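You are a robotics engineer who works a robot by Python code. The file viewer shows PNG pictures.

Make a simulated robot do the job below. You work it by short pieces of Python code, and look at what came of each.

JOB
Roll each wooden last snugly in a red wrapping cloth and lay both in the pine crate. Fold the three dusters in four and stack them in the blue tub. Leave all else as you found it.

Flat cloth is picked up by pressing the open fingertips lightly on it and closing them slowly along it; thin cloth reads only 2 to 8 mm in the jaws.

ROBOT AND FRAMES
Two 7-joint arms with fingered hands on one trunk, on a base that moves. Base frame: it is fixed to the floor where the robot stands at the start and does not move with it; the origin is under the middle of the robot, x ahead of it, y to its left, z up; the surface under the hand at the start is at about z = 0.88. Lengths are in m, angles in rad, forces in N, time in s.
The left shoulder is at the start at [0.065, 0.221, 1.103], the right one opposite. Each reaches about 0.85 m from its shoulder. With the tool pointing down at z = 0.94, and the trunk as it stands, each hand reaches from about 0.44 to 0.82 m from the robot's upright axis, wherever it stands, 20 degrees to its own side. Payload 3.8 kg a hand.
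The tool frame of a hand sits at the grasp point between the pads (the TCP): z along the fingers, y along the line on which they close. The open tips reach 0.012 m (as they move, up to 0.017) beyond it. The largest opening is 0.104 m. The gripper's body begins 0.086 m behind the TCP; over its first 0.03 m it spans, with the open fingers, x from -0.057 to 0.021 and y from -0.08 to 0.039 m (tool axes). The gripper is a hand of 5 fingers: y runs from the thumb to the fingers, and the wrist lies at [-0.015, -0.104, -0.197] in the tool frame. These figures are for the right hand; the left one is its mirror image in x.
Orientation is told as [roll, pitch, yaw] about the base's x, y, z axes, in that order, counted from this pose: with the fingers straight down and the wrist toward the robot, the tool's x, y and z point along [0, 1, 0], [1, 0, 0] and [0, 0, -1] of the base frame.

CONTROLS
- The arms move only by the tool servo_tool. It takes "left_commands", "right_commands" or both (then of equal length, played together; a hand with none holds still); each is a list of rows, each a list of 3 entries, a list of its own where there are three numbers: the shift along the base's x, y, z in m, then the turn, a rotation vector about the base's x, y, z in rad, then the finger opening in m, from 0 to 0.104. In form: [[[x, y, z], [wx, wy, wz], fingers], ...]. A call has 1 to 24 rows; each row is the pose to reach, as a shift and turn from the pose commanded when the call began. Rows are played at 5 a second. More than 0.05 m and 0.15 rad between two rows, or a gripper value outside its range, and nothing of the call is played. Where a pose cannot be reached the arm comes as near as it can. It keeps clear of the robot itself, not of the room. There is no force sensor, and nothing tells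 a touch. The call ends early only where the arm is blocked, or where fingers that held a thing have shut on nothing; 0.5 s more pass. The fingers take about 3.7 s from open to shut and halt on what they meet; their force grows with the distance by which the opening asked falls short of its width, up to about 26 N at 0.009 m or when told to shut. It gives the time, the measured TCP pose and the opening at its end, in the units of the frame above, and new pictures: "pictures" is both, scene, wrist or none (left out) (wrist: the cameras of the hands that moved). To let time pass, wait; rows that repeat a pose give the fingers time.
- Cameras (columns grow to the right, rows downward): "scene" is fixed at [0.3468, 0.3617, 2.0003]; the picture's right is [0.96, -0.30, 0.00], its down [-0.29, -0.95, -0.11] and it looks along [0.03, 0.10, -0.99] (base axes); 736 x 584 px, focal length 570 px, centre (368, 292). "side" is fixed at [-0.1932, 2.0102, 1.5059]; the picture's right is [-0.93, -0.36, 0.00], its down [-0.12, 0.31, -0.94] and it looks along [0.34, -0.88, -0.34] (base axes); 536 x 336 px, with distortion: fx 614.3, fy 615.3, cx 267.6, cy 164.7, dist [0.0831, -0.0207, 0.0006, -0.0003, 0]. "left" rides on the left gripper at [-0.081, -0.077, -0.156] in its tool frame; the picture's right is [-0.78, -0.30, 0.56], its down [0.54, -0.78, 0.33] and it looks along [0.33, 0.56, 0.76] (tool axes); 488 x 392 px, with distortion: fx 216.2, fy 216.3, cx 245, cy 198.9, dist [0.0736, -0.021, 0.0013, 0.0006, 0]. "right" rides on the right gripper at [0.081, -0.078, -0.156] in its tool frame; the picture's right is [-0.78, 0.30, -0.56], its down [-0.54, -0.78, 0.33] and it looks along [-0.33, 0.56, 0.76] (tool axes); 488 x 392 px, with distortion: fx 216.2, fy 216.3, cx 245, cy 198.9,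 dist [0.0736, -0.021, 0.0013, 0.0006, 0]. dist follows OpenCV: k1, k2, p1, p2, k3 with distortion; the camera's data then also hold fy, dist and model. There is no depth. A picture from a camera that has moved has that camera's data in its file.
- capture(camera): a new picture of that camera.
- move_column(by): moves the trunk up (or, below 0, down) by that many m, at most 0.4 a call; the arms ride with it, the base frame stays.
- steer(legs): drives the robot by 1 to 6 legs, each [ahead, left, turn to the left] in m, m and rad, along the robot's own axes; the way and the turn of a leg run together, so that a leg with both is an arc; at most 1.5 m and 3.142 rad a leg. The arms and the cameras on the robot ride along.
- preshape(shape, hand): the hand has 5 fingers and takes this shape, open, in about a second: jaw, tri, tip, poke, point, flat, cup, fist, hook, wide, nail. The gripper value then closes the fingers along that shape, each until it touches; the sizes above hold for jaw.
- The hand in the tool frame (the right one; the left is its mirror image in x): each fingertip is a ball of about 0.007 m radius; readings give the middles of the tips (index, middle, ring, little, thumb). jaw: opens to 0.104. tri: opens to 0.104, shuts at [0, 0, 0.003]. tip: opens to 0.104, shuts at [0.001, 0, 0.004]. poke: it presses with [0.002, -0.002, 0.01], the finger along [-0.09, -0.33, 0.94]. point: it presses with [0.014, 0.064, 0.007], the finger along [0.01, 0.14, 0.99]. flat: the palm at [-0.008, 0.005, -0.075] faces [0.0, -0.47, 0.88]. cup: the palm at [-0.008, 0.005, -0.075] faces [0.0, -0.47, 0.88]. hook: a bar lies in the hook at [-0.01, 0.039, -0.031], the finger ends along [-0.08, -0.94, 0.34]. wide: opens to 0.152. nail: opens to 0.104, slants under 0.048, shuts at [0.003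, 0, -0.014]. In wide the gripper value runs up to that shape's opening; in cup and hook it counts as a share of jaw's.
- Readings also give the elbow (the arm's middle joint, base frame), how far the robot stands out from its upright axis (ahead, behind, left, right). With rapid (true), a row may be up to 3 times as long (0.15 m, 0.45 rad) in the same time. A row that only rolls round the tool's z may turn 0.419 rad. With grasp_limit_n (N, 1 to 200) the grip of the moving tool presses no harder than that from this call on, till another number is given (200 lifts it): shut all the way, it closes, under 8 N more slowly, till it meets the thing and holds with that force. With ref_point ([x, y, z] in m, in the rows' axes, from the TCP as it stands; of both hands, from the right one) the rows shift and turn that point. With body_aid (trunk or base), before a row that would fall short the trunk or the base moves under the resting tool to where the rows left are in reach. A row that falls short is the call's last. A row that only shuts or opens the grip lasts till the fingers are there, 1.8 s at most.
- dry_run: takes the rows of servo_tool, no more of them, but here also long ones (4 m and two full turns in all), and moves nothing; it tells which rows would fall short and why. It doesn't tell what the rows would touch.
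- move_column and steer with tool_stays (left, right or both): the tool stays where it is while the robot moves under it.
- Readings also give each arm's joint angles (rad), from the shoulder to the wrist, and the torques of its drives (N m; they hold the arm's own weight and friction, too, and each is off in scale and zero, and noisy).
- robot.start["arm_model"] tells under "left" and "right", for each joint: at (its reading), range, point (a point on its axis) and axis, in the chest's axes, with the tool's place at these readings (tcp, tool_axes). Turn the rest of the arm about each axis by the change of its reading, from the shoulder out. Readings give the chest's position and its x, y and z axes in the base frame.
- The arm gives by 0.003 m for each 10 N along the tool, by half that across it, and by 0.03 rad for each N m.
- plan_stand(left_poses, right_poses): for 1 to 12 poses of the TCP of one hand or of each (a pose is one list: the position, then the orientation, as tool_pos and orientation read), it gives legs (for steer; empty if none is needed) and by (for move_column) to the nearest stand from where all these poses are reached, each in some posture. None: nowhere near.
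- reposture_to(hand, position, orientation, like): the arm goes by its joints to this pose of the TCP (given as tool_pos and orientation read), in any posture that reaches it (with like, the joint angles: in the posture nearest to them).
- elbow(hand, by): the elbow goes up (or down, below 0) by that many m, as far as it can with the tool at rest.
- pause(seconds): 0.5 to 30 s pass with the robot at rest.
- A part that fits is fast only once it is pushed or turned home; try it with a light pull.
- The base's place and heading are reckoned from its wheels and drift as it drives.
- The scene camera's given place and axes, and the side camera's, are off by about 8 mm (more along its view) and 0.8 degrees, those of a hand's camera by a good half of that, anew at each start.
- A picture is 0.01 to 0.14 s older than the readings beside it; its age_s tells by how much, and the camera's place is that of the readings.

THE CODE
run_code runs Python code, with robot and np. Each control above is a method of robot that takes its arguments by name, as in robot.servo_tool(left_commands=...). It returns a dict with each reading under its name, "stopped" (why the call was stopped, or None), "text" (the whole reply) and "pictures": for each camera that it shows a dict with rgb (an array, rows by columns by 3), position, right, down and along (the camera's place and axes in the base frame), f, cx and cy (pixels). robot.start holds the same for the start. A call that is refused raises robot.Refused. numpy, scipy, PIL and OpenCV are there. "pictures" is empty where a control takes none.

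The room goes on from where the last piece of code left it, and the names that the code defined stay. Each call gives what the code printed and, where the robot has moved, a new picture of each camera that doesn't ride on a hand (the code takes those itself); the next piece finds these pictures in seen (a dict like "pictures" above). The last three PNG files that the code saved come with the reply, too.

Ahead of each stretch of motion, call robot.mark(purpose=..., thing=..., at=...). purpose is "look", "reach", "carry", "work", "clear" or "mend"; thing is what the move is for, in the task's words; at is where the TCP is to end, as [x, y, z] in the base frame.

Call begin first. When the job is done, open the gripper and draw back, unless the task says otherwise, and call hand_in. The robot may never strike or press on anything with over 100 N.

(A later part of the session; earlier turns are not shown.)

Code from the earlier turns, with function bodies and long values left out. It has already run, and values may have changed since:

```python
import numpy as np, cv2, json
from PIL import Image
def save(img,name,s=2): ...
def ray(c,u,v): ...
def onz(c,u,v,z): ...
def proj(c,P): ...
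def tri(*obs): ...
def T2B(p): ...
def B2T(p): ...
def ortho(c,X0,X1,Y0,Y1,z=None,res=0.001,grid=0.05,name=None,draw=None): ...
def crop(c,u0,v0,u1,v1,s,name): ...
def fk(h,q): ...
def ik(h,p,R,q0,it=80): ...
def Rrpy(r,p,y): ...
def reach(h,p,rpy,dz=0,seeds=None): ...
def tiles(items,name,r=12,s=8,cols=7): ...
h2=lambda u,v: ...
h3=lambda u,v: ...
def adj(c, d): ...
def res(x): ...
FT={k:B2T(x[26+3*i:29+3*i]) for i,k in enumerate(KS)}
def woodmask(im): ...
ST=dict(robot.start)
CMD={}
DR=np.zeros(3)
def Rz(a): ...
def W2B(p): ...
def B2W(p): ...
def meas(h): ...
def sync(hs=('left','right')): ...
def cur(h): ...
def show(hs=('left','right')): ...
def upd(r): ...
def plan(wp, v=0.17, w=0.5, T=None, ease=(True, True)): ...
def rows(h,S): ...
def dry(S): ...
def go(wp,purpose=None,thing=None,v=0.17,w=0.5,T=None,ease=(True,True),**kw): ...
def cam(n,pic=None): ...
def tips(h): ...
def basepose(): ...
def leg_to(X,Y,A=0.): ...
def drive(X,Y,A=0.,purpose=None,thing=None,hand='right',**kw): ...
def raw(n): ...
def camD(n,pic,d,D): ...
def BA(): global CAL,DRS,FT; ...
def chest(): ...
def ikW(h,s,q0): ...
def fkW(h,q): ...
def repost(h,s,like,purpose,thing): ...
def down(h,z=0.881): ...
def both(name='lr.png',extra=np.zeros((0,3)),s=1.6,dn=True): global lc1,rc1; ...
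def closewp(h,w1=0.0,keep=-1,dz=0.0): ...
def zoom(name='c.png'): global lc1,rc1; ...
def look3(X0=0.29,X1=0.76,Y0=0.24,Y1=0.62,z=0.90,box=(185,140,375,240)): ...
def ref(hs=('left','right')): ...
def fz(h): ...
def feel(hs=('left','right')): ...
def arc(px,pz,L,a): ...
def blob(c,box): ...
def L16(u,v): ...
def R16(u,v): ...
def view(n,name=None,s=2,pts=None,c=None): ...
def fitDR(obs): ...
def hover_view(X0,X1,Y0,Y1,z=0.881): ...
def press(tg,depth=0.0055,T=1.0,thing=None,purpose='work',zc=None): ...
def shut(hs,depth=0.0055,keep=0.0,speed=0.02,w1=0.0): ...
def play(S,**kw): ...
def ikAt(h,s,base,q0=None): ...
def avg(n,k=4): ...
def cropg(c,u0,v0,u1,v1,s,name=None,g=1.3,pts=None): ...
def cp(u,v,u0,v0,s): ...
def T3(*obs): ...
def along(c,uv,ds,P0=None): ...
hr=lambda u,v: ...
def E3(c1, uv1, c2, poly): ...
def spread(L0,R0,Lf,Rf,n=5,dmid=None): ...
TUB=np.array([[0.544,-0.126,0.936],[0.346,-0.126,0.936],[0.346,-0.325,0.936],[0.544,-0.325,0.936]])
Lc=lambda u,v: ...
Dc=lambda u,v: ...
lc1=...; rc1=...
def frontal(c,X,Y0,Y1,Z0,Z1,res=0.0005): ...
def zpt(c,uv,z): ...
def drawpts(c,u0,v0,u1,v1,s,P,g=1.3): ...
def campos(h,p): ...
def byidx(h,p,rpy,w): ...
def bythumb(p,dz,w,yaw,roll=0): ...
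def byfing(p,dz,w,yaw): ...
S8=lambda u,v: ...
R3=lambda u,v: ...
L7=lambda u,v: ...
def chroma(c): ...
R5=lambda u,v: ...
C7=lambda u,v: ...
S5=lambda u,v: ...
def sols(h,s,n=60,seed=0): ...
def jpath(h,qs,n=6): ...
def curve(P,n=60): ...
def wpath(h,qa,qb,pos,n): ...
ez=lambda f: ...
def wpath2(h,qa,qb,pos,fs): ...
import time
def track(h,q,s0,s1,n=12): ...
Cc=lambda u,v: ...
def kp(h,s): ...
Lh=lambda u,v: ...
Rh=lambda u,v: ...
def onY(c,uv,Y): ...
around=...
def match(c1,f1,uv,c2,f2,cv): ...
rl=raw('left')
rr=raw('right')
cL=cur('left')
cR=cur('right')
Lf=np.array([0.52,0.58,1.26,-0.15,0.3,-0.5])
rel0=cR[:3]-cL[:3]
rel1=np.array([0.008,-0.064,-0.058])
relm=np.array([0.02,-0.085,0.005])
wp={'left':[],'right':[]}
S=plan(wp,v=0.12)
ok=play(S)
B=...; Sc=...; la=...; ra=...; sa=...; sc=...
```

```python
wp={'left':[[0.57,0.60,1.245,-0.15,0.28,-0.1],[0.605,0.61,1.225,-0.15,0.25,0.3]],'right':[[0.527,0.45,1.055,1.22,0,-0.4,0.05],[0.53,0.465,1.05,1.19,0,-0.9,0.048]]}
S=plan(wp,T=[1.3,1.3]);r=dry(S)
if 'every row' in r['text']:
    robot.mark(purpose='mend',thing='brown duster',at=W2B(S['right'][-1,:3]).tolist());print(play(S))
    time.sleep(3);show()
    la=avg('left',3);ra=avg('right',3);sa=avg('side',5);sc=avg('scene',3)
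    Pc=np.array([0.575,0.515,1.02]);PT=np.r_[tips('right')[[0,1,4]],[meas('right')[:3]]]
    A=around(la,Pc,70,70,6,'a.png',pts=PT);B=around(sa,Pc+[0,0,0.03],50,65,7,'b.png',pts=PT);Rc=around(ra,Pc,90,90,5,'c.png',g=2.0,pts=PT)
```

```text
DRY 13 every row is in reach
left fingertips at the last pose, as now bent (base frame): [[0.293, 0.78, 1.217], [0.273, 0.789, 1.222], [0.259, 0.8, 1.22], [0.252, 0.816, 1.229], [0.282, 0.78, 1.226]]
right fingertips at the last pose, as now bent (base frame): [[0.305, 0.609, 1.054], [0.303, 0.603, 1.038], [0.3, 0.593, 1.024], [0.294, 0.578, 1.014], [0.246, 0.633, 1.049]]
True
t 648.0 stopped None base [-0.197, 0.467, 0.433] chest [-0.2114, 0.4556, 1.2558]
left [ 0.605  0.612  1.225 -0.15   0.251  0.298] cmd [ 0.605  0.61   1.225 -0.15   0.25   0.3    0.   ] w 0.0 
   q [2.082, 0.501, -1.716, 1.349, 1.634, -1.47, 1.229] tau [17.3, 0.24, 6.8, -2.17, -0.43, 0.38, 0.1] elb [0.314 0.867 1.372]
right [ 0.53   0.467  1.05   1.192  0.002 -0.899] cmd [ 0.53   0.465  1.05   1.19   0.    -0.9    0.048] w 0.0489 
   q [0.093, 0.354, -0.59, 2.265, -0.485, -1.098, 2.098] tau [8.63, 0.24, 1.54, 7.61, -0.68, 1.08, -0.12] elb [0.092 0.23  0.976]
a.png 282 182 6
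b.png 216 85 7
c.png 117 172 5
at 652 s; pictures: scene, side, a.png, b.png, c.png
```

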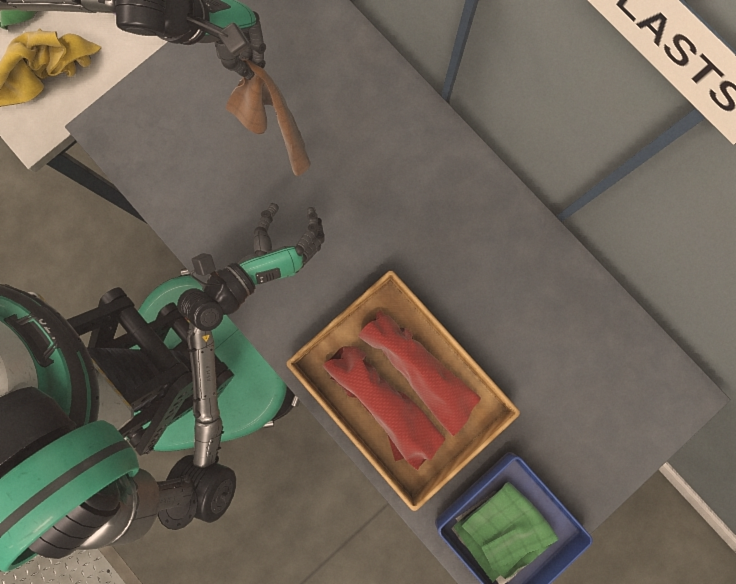

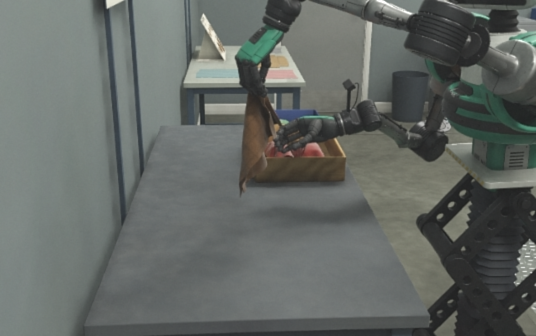

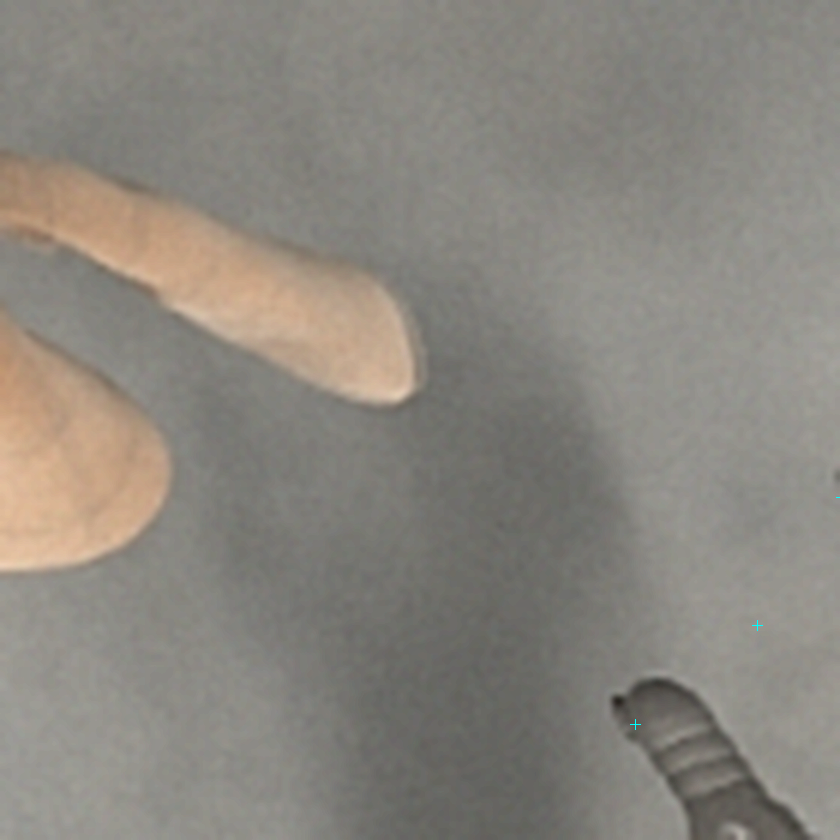

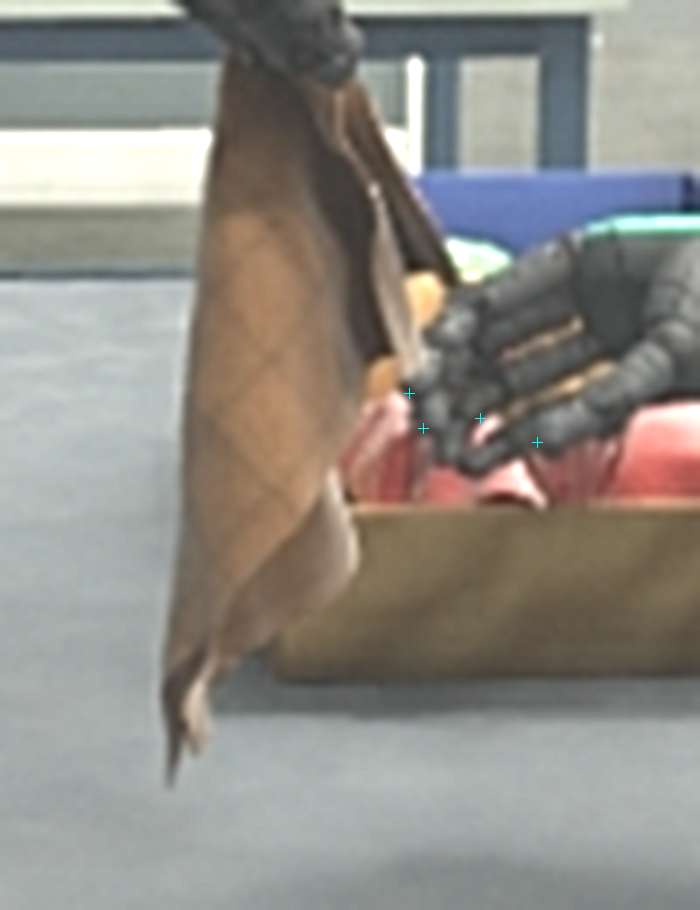

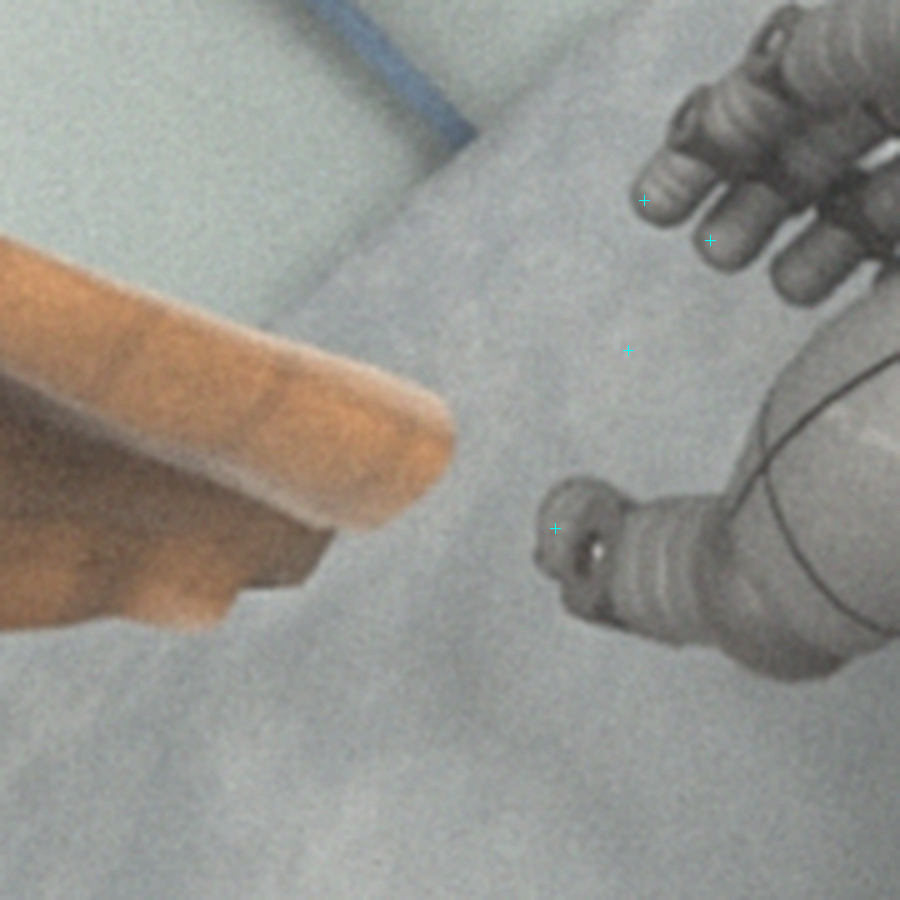

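```python
print(T3((ra,Rc(425,487)),(la,A(412,345))),T3((ra,Rc(375,530)),(la,A(400,403))),T3((ra,Rc(452,425)),(la,A(375,278))))
print(T3((ra,Rc(400,510)),(sa,B(358,560))))
print('free',T3((ra,Rc(305,583)),(sa,B(170,785))),T3((ra,Rc(220,625)),(sa,B(165,670))))
print(T3((ra,Rc(425,487)),(sc,(300,175))))
print(B2T(ra['position']),tips('right'))
```

```text
(array([0.591, 0.52 , 1.009]), array([0.009, 0.009])) (array([0.577, 0.528, 1.023]), array([0.01, 0.01])) (array([0.613, 0.518, 0.995]), array([0.003, 0.003]))
(array([0.576, 0.531, 1.02 ]), array([0.001, 0.001]))
free (array([0.642, 0.592, 0.964]), array([0., 0.])) (array([0.634, 0.599, 0.998]), array([0.013, 0.013]))
(array([0.581, 0.519, 1.012]), array([0.008, 0.008]))
[0.39  0.454 1.186] [[0.553 0.447 1.053]
 [0.548 0.442 1.039]
 [0.542 0.436 1.024]
 [0.53  0.424 1.015]
 [0.512 0.494 1.05 ]]
at 652 s; pictures: none, as the robot has not moved
```

```python
upd(robot.pause(seconds=2.0))
def tipR(c):
    im=np.asarray(c['rgb']).astype(float);mk=(im[...,0]-im[...,2]>18)[225:300,130:235];ys,xs=np.nonzero(mk);i=np.argsort(xs*0.87+ys*0.5)[-12:];return (xs[i].mean()+130).round(1),(ys[i].mean()+225).round(1)
for i in range(6):
    print(tipR(cam('right')));time.sleep(0.1)
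la=avg('left',2);ra=avg('right',2);sa=avg('side',3);sc=avg('scene',2)
A=around(la,Pc,70,70,6,'a.png',pts=PT);Sc=around(sc,Pc,60,60,7,'b.png',pts=PT);Rc=around(ra,Pc,90,90,5,'c.png',g=2.0,pts=PT)
```

```text
(np.float64(204.4), np.float64(266.2))
(np.float64(204.4), np.float64(266.2))
(np.float64(204.7), np.float64(266.2))
(np.float64(204.4), np.float64(266.5))
(np.float64(204.1), np.float64(266.8))
(np.float64(204.1), np.float64(266.6))
a.png 282 182 6
b.png 234 113 7
c.png 117 172 5
at 654 s; pictures: scene, side, a.png, b.png, c.png
```

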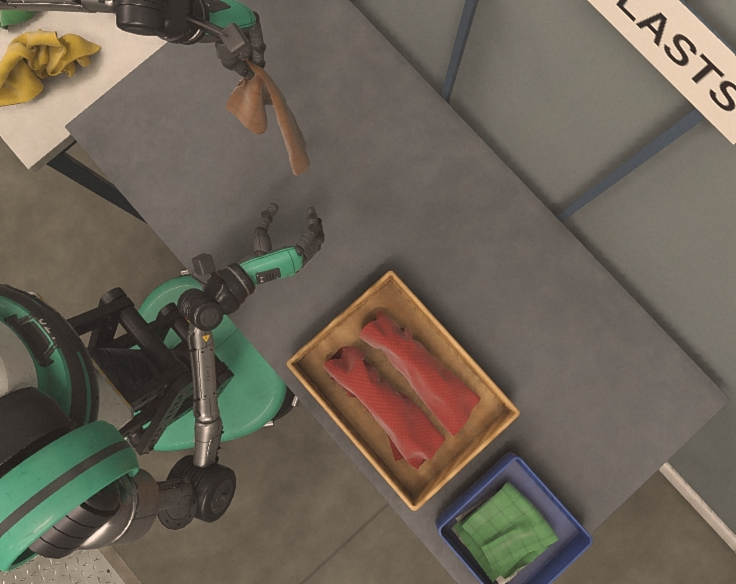

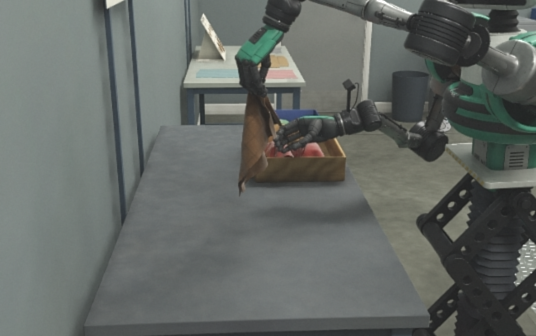

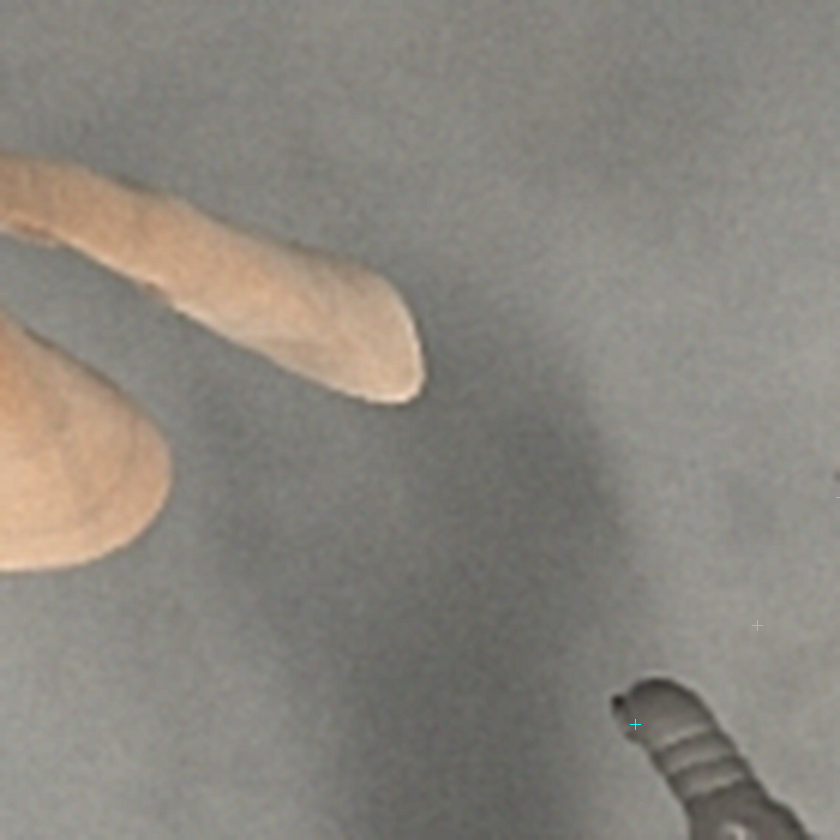

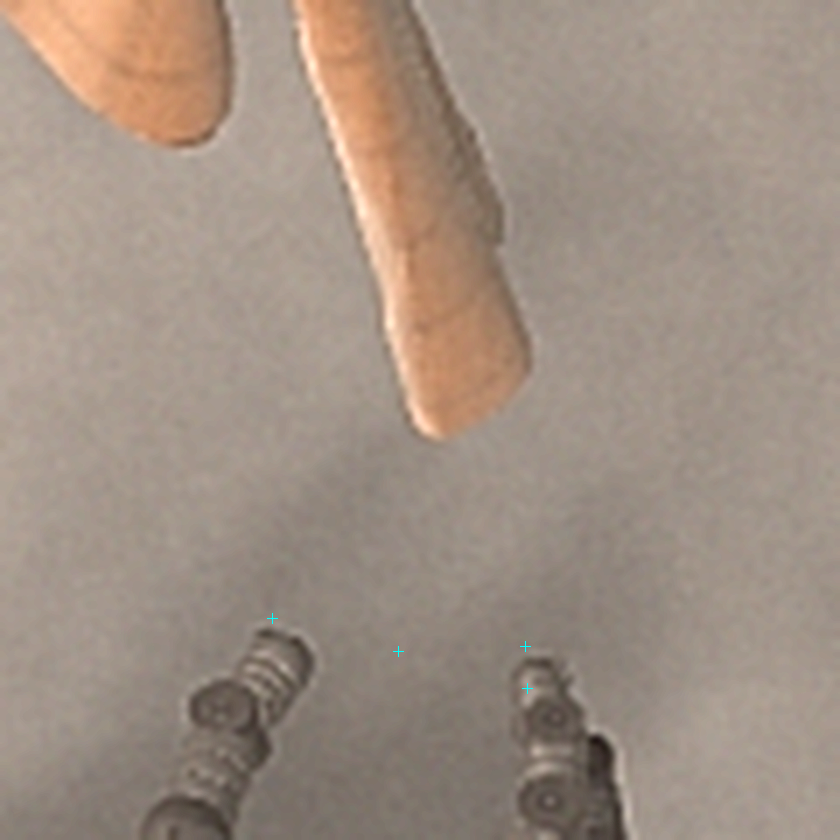

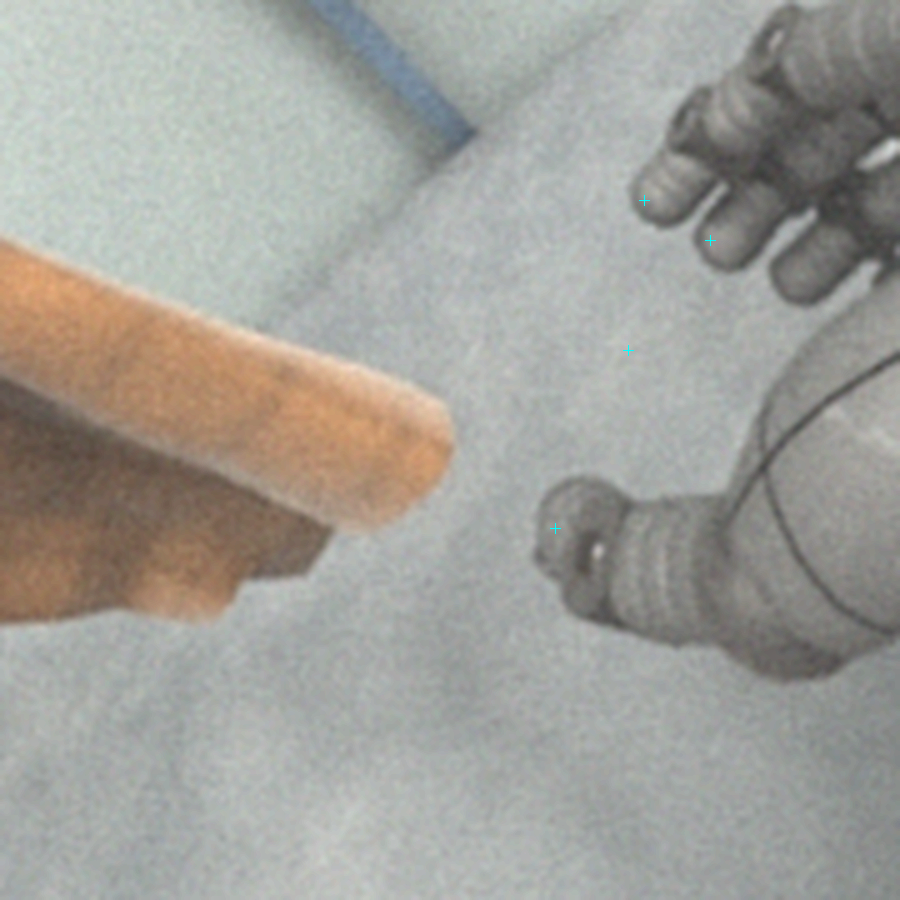

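```python
print([zpt(sc,Sc(u-7,v-19),1.018) for u,v in [(470,410),(425,432),(528,365)]],zpt(ra,Rc(425-20,487+5),1.018))
print(go({'right':[[0.555,0.50,1.042,1.19,0,-0.86,0.052],[0.597,0.538,1.028,1.19,0,-0.85,0.05]]},'mend','brown duster',v=0.07));show()
la=avg('left',2);ra=avg('right',2);sa=avg('side',3);sc=avg('scene',2)
Pc=meas('right')[:3];PT=np.r_[tips('right')[[0,1,4]],[Pc]]
A=around(la,Pc,70,70,6,'a.png',pts=PT);Sc=around(sc,Pc,60,60,7,'b.png',pts=PT);Rc=around(ra,Pc,90,90,5,'c.png',g=2.0,pts=PT)
```

```text
[array([0.588, 0.517, 1.018]), array([0.576, 0.521, 1.018]), array([0.607, 0.517, 1.018])] [0.579 0.529 1.018]
True
t 656.1 stopped None base [-0.197, 0.467, 0.433] chest [-0.2115, 0.4557, 1.2555]
left [ 0.605  0.612  1.225 -0.15   0.251  0.296] cmd [ 0.605  0.61   1.225 -0.15   0.25   0.3    0.   ] w 0.0 
   q [2.084, 0.501, -1.716, 1.349, 1.634, -1.47, 1.227] tau [17.65, -0.14, 7.14, -2.31, -0.37, 0.3, 0.02] elb [0.314 0.867 1.372]
right [ 0.597  0.541  1.029  1.192  0.    -0.849] cmd [ 0.597  0.538  1.028  1.19   0.    -0.85   0.05 ] w 0.0508 
   q [0.351, 0.208, -0.733, 1.908, -0.506, -1.037, 2.183] tau [11.42, -1.97, 1.99, 7.69, -0.75, 0.9, -0.23] elb [0.165 0.274 0.984]
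a.png 260 170 6
b.png 233 93 7
c.png 152 151 5
at 656 s; pictures: scene, side, a.png, b.png, c.png
```

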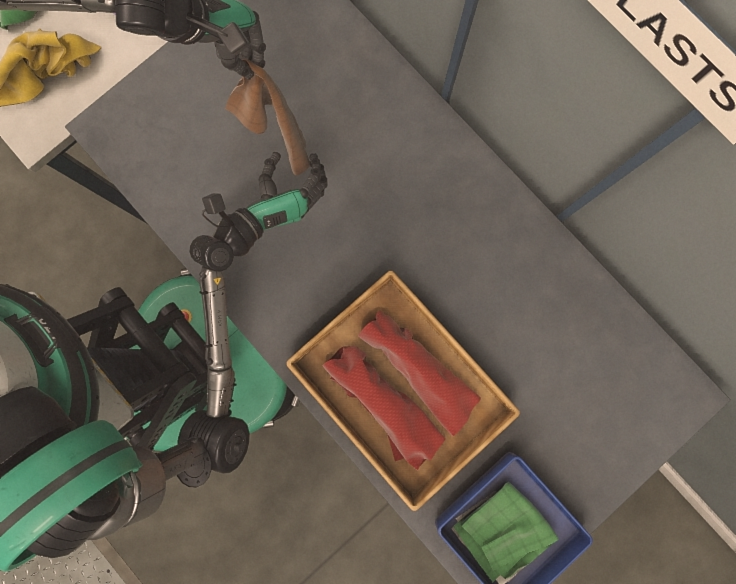

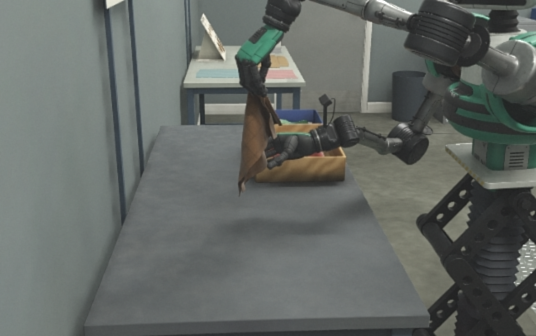

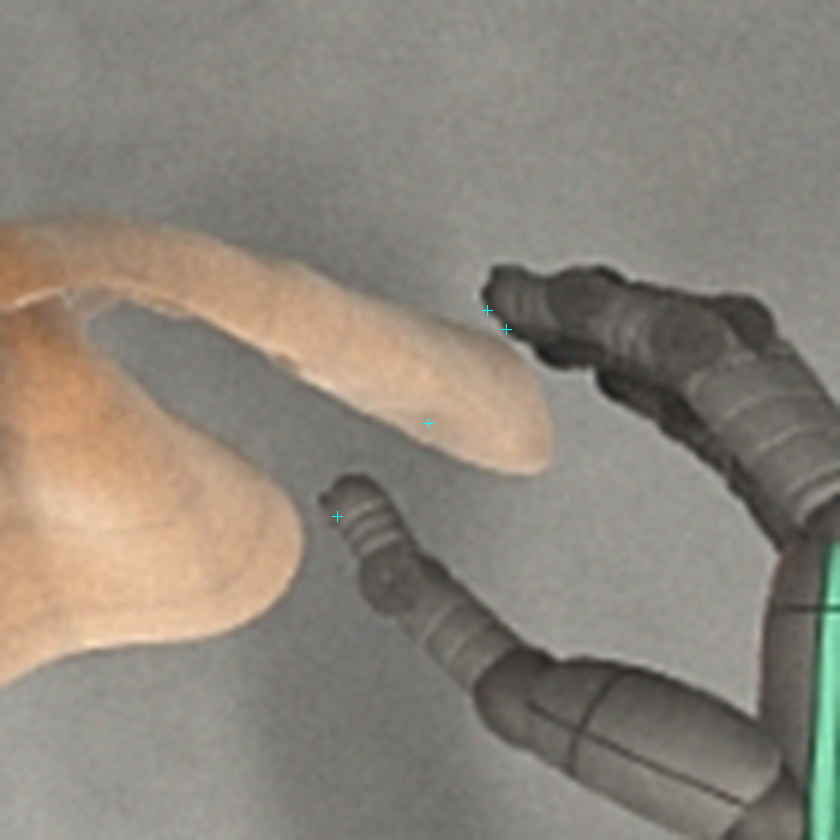

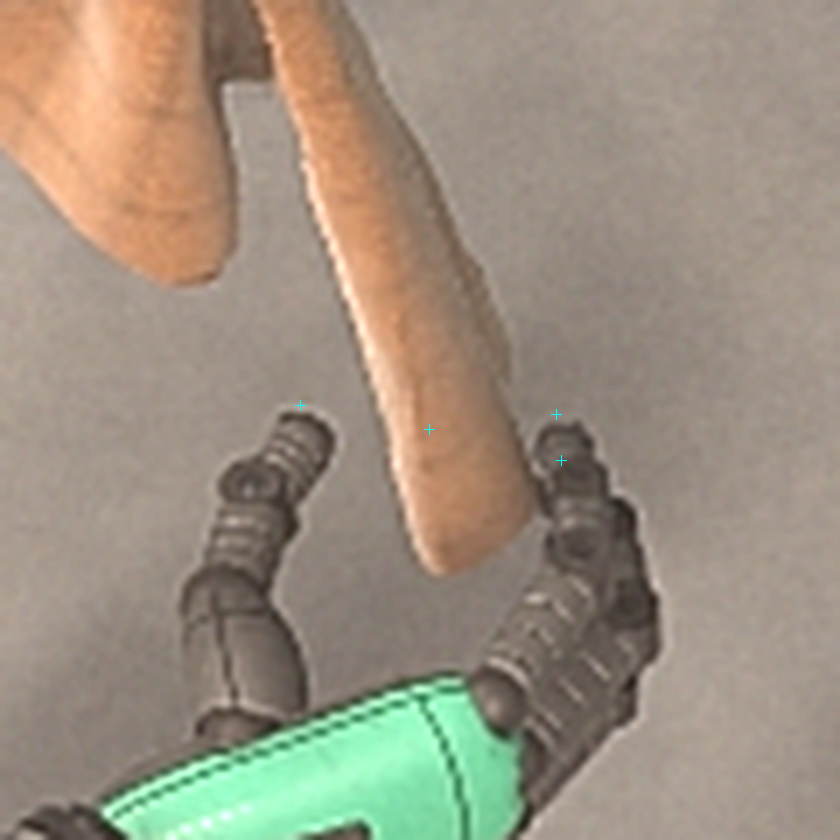

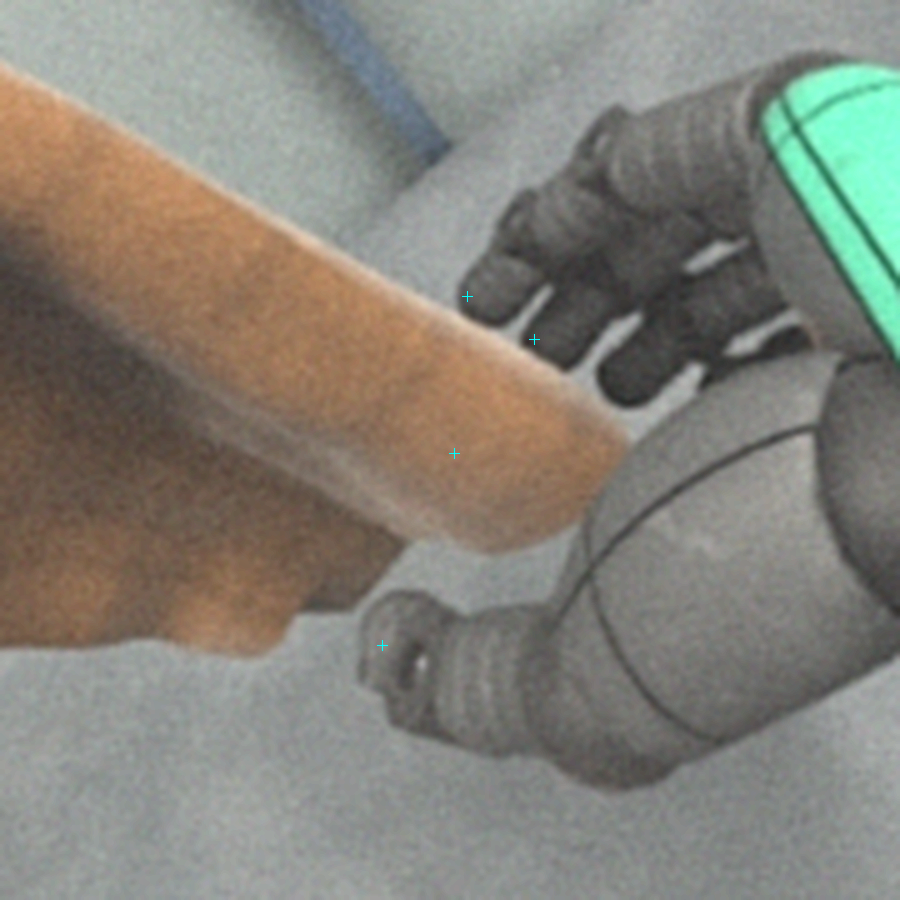

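```python
go({'right':[[0.600,0.535,1.028,None,None,None,0.025],[0.600,0.535,1.028,None,None,None,0.0]]},'mend','brown duster',T=[0.9,1.0]);show()
if ST['right_width']>0.001:
    La=cur('left');Ra=cur('right')
    wp=spread(La,Ra,[0.65,0.648,1.045,-0.1,-0.1,0.1],[0.65,0.432,1.045,0.2,-0.1,-0.05],n=5,dmid=0.008)
    for i,f in enumerate(np.linspace(0,1,6)[1:]):
        dz=0.035*np.sin(np.pi*f);wp['left'][i][2]+=dz;wp['right'][i][2]+=dz
        wp['left'][i][3]-=0.25*np.sin(np.pi*f)
    S=plan(wp,v=0.14)
    print([round(float(np.linalg.norm(kp('left',a)[:,None]-kp('right',b)[None],axis=2).min()),3) for a,b in zip(S['left'],S['right'])]);print(S['right'][:,2])
    r=dry(S)
    if 'every row' in r['text']:
        robot.mark(purpose='mend',thing='brown duster',at=W2B(S['right'][-1,:3]).tolist());print(play(S))
        time.sleep(2);show();both('lr.png',dn=False)
        Image.fromarray(np.hstack([frontal(c,0.65,0.37,0.71,0.88,1.10) for c in (lc1,rc1)])).save('f.png')
        sa=avg('side',4);B=around(sa,[0.65,0.6,0.99],40,55,8,'b.png')
```

```text
t 659.3 stopped None base [-0.197, 0.467, 0.433] chest [-0.2113, 0.4555, 1.2555]
left [ 0.605  0.612  1.225 -0.15   0.251  0.296] cmd [ 0.605  0.61   1.225 -0.15   0.25   0.3    0.   ] w 0.0 
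   q [2.084, 0.501, -1.716, 1.349, 1.634, -1.47, 1.227] tau [17.42, -0.28, 7.13, -2.37, -0.43, 0.31, 0.09] elb [0.314 0.867 1.372]
right [ 0.6    0.537  1.028  1.192  0.001 -0.849] cmd [ 0.6    0.535  1.028  1.19   0.    -0.85   0.   ] w 0.0067 
   q [0.354, 0.213, -0.724, 1.901, -0.496, -1.028, 2.18] tau [11.85, -2.68, 2.16, 7.09, -0.83, 0.92, -0.2] elb [0.166 0.272 0.985]
[0.179, 0.178, 0.179, 0.183, 0.189, 0.196, 0.182, 0.17, 0.155, 0.138, 0.119, 0.099, 0.089]
[1.033 1.04  1.047 1.053 1.058 1.061 1.064 1.065 1.064 1.061 1.057 1.05  1.045]
DRY 13 every row is in reach
left fingertips at the last pose, as now bent (base frame): [[0.318, 0.832, 1.041], [0.299, 0.843, 1.043], [0.288, 0.858, 1.042], [0.28, 0.872, 1.053], [0.305, 0.832, 1.047]]
right fingertips at the last pose, as now bent (base frame): [[0.406, 0.65, 1.043], [0.409, 0.635, 1.042], [0.414, 0.618, 1.04], [0.422, 0.603, 1.049], [0.398, 0.64, 1.046]]
True
t 663.0 stopped None base [-0.197, 0.467, 0.433] chest [-0.2112, 0.4555, 1.2551]
left [ 0.65   0.65   1.045 -0.101 -0.105  0.103] cmd [ 0.65   0.648  1.045 -0.1   -0.1    0.1    0.   ] w 0.0 
   q [1.845, 0.681, -1.934, 1.658, 1.0, -0.972, 1.391] tau [17.22, 0.03, 7.9, -1.02, -0.73, 0.28, 0.06] elb [0.313 0.916 1.298]
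right [ 0.65   0.434  1.045  0.202 -0.098 -0.051] cmd [ 0.65   0.432  1.045  0.2   -0.1   -0.05   0.   ] w 0.0054 
   q [0.997, 0.499, -0.81, 1.609, 0.6, -1.302, 0.845] tau [17.4, 0.75, 5.8, 5.11, -0.59, 1.01, -0.09] elb [0.283 0.19  1.115]
b.png 196 132 8
at 663 s; pictures: scene, side, lr.png, f.png, b.png
```

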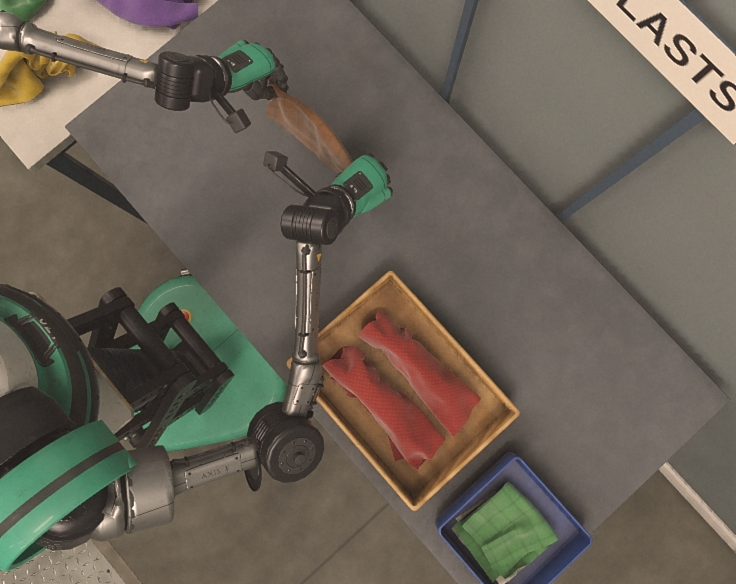

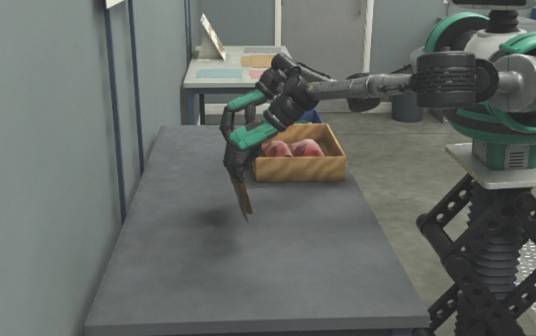

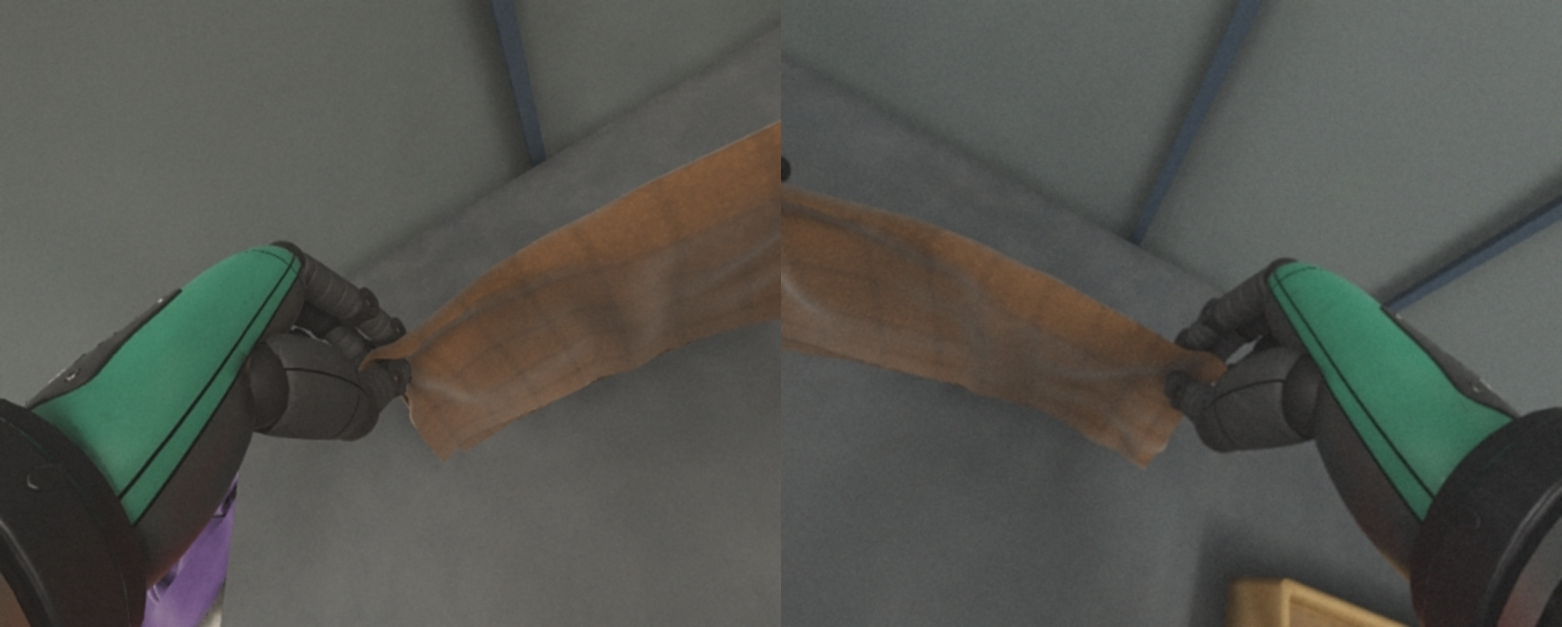

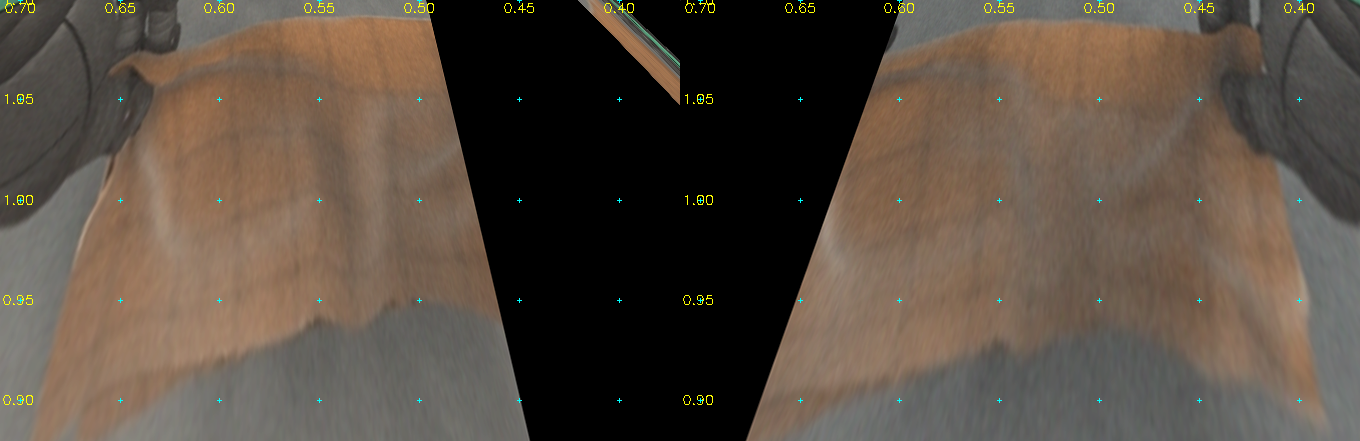

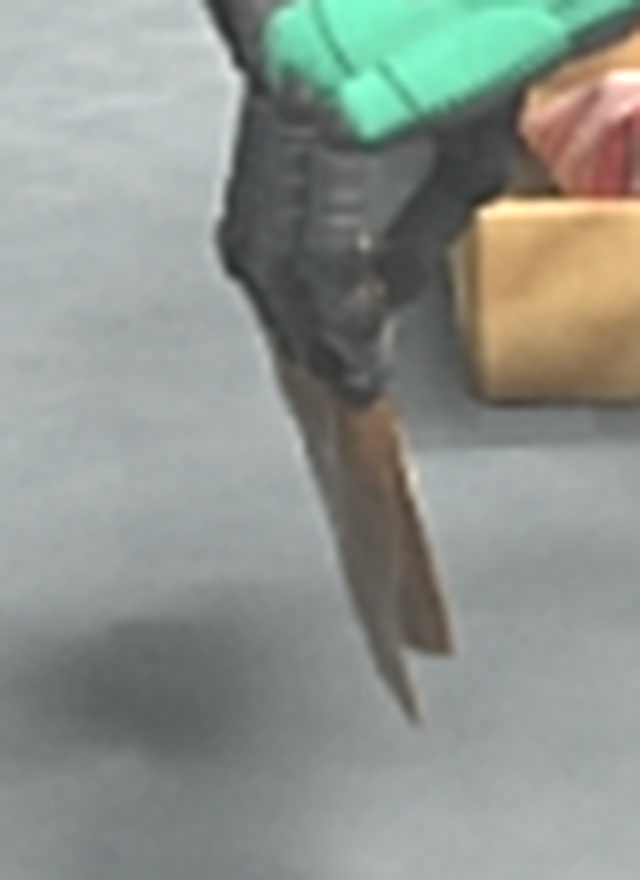

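```python
prof=[(0.655,1.005,-0.27),(0.625,0.98,-0.32),(0.575,0.95,-0.35),(0.535,0.918,-0.35),(0.512,0.902,-0.35)]
wp={'left':[[x,0.65,z,-0.1,p,0.1] for x,z,p in prof],'right':[[x,0.43,z,0.2,p,-0.05] for x,z,p in prof]}
S=plan(wp,v=0.09)
print(min(round(float(np.linalg.norm(kp('left',a)[:,None]-kp('right',b)[None],axis=2).min()),3) for a,b in zip(S['left'],S['right'])))
r=dry(S)
if 'every row' in r['text']:
    robot.mark(purpose='mend',thing='brown duster',at=W2B(S['right'][-1,:3]).tolist());print(play(S))
    show();both('lr.png',dn=False,s=2)
    sc=avg('scene',3);ortho(sc,0.42,0.72,0.34,0.76,z=0.883,res=0.0005,name='o.png')
    sa=avg('side',4);cropg(sa,210,160,350,260,6,'b.png',g=1.6)
```

```text
0.088
DRY 13 every row is in reach
left fingertips at the last pose, as now bent (base frame): [[0.193, 0.773, 0.902], [0.174, 0.784, 0.901], [0.164, 0.799, 0.9], [0.154, 0.812, 0.91], [0.18, 0.773, 0.904]]
right fingertips at the last pose, as now bent (base frame): [[0.283, 0.587, 0.903], [0.287, 0.572, 0.9], [0.291, 0.555, 0.898], [0.297, 0.539, 0.907], [0.275, 0.577, 0.903]]
True
t 666.3 stopped None base [-0.1971, 0.467, 0.433] chest [-0.2114, 0.4553, 1.2555]
left [ 0.512  0.652  0.903 -0.101 -0.348  0.101] cmd [ 0.512  0.65   0.902 -0.1   -0.35   0.1    0.   ] w 0.0 
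   q [1.503, 0.819, -2.126, 2.124, 0.044, -1.236, 2.054] tau [12.89, 0.68, 6.26, 1.66, -0.83, -0.41, 0.03] elb [0.288 0.949 1.214]
right [ 0.512  0.432  0.902  0.202 -0.349 -0.053] cmd [ 0.512  0.43   0.902  0.2   -0.35  -0.05   0.   ] w 0.0054 
   q [0.384, 0.78, -0.911, 2.093, -0.108, -1.002, 1.295] tau [11.15, 2.49, 5.04, 5.94, -0.72, 0.62, -0.21] elb [0.145 0.126 1.049]
at 666 s; pictures: scene, side, lr.png, o.png, b.png
```

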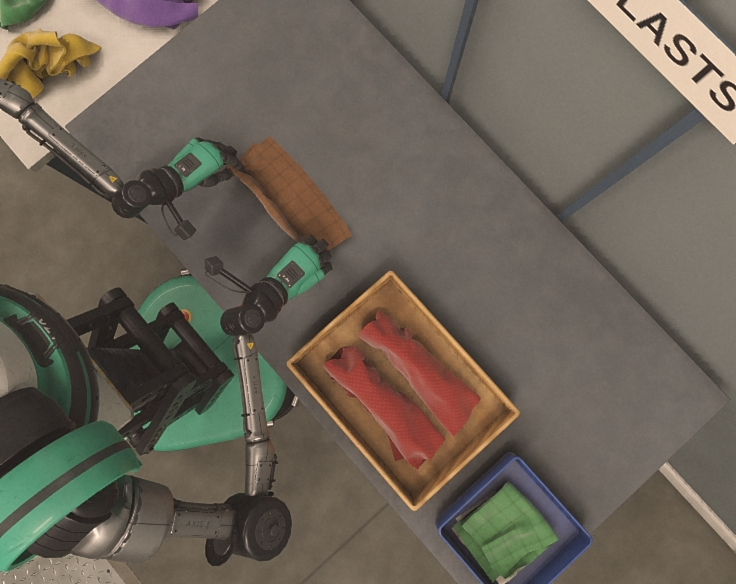

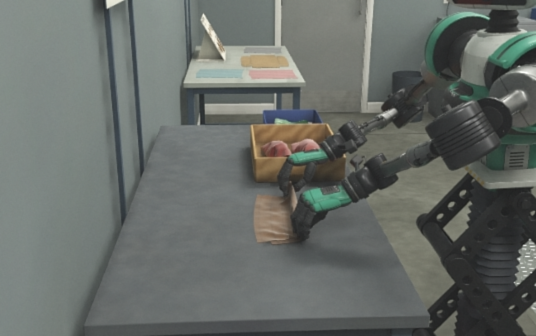

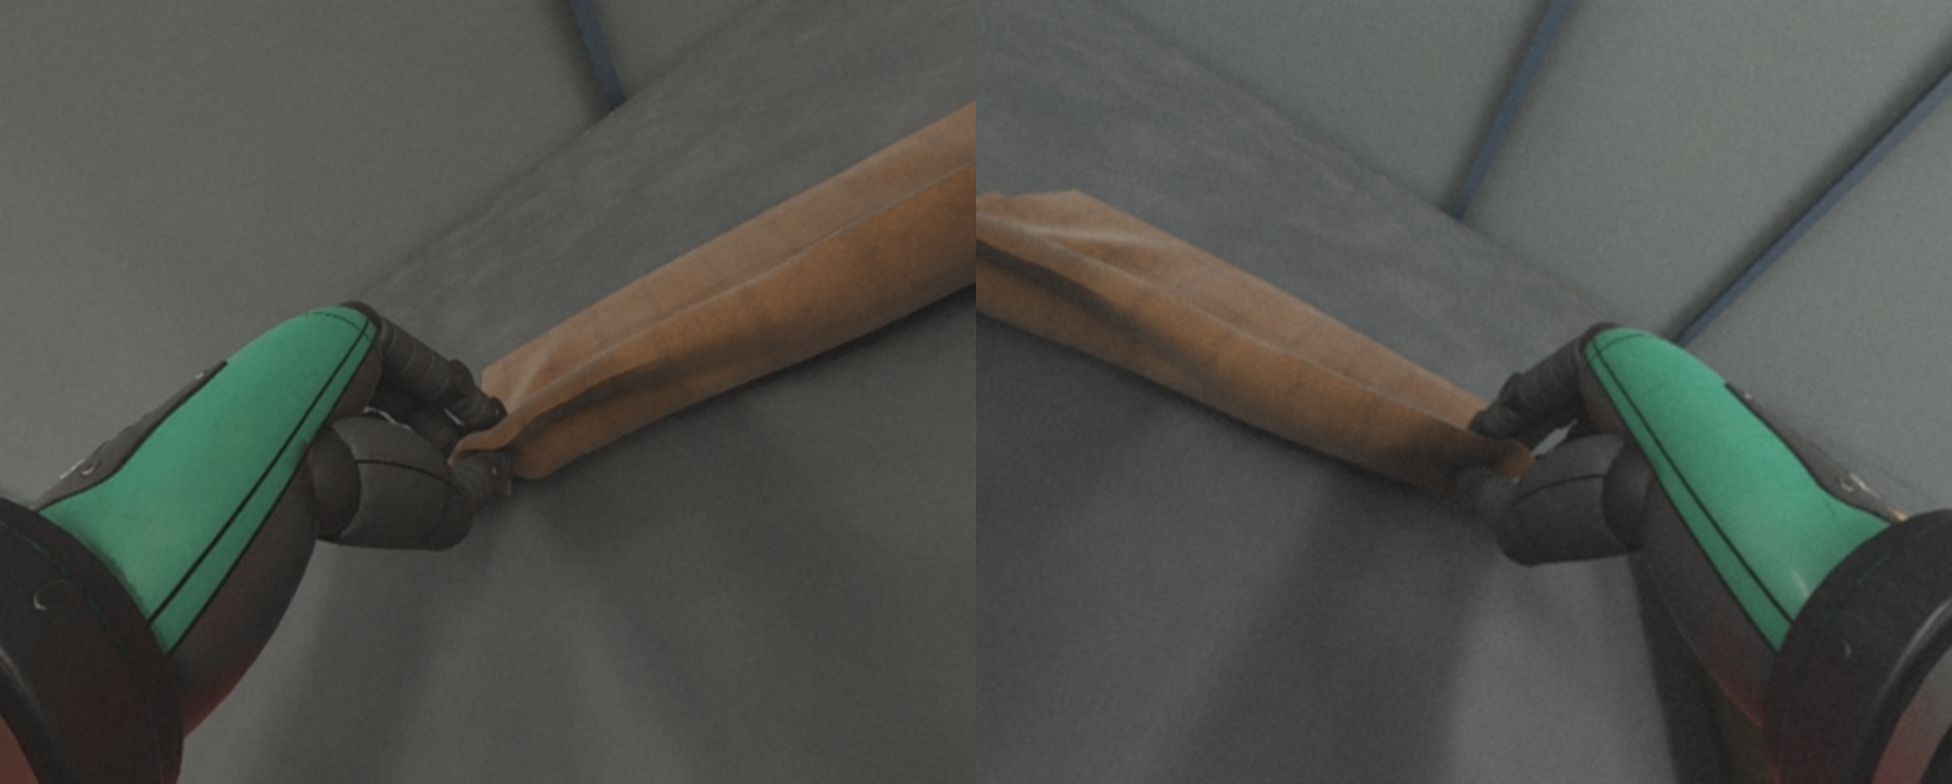

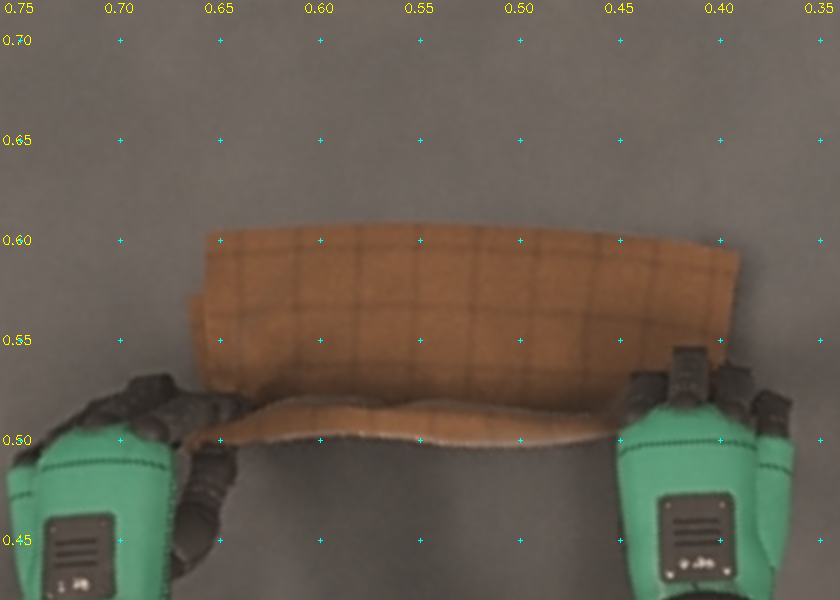

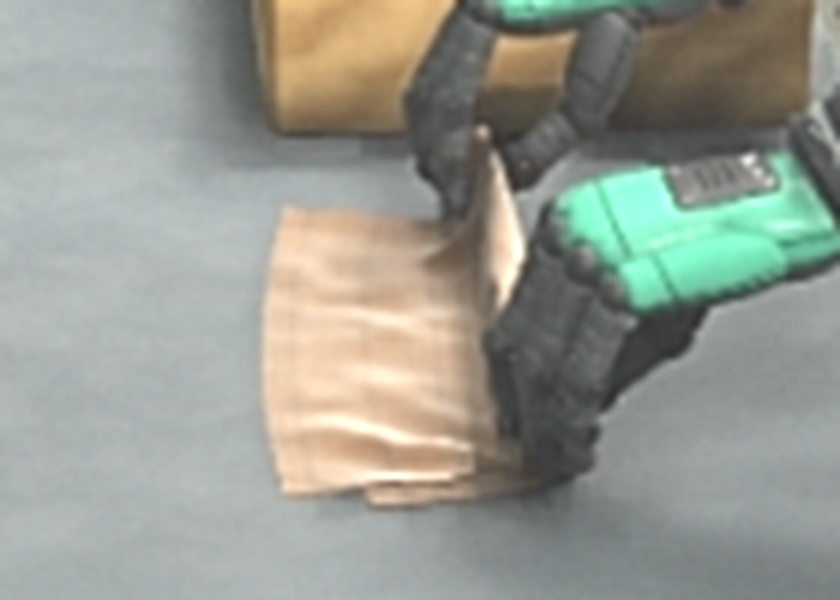

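```python
wp={'left':[[0.506,0.65,0.902,-0.1,-0.32,0.1,0.012],[0.488,0.651,0.903,-0.08,-0.2,0.08,0.036],[0.476,0.654,0.935,-0.06,-0.12,0.05,0.04],[0.475,0.665,0.975,-0.05,-0.08,0.0,0.046]],
    'right':[[0.506,0.43,0.902,0.2,-0.32,-0.05,0.014],[0.488,0.429,0.903,0.17,-0.2,-0.03,0.036],[0.476,0.426,0.935,0.14,-0.12,0.0,0.04],[0.48,0.42,0.985,0.1,-0.08,0.1,0.046]]}
S=plan(wp,T=[0.5,0.9,0.5,0.6]);r=dry(S)
if 'every row' in r['text']:
    robot.mark(purpose='mend',thing='brown duster',at=W2B(S['right'][-1,:3]).tolist());print(play(S))
    show();both('lr.png',dn=False,s=2)
    sc=avg('scene',3);ortho(sc,0.42,0.72,0.34,0.76,z=0.883,res=0.0005,name='o.png')
    sa=avg('side',5);cropg(sa,230,170,350,260,8,'b.png',g=1.6)
```

```text
DRY 13 every row is in reach
left fingertips at the last pose, as now bent (base frame): [[0.153, 0.768, 0.97], [0.135, 0.781, 0.974], [0.126, 0.797, 0.974], [0.12, 0.811, 0.985], [0.141, 0.769, 0.976]]
right fingertips at the last pose, as now bent (base frame): [[0.258, 0.564, 0.982], [0.263, 0.55, 0.982], [0.269, 0.533, 0.983], [0.279, 0.52, 0.993], [0.251, 0.555, 0.986]]
True
t 669.3 stopped None base [-0.197, 0.467, 0.433] chest [-0.2113, 0.4555, 1.2558]
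left [ 0.475  0.666  0.975 -0.056 -0.078  0.003] cmd [ 0.475  0.665  0.975 -0.05  -0.08   0.     0.046] w 0.0448 
   q [1.791, 0.995, -2.07, 2.3, 0.627, -1.133, 1.656] tau [11.97, -0.58, 6.67, 0.82, -0.81, -0.02, 0.1] elb [0.254 0.985 1.272]
right [ 0.48   0.422  0.986  0.098 -0.078  0.101] cmd [ 0.48   0.42   0.985  0.1   -0.08   0.1    0.046] w 0.044 
   q [0.627, 0.833, -0.808, 2.246, 0.51, -1.367, 0.956] tau [11.71, 3.29, 5.27, 4.47, -0.58, 0.81, -0.15] elb [0.187 0.112 1.088]
at 669 s; pictures: scene, side, lr.png, o.png, b.png
```

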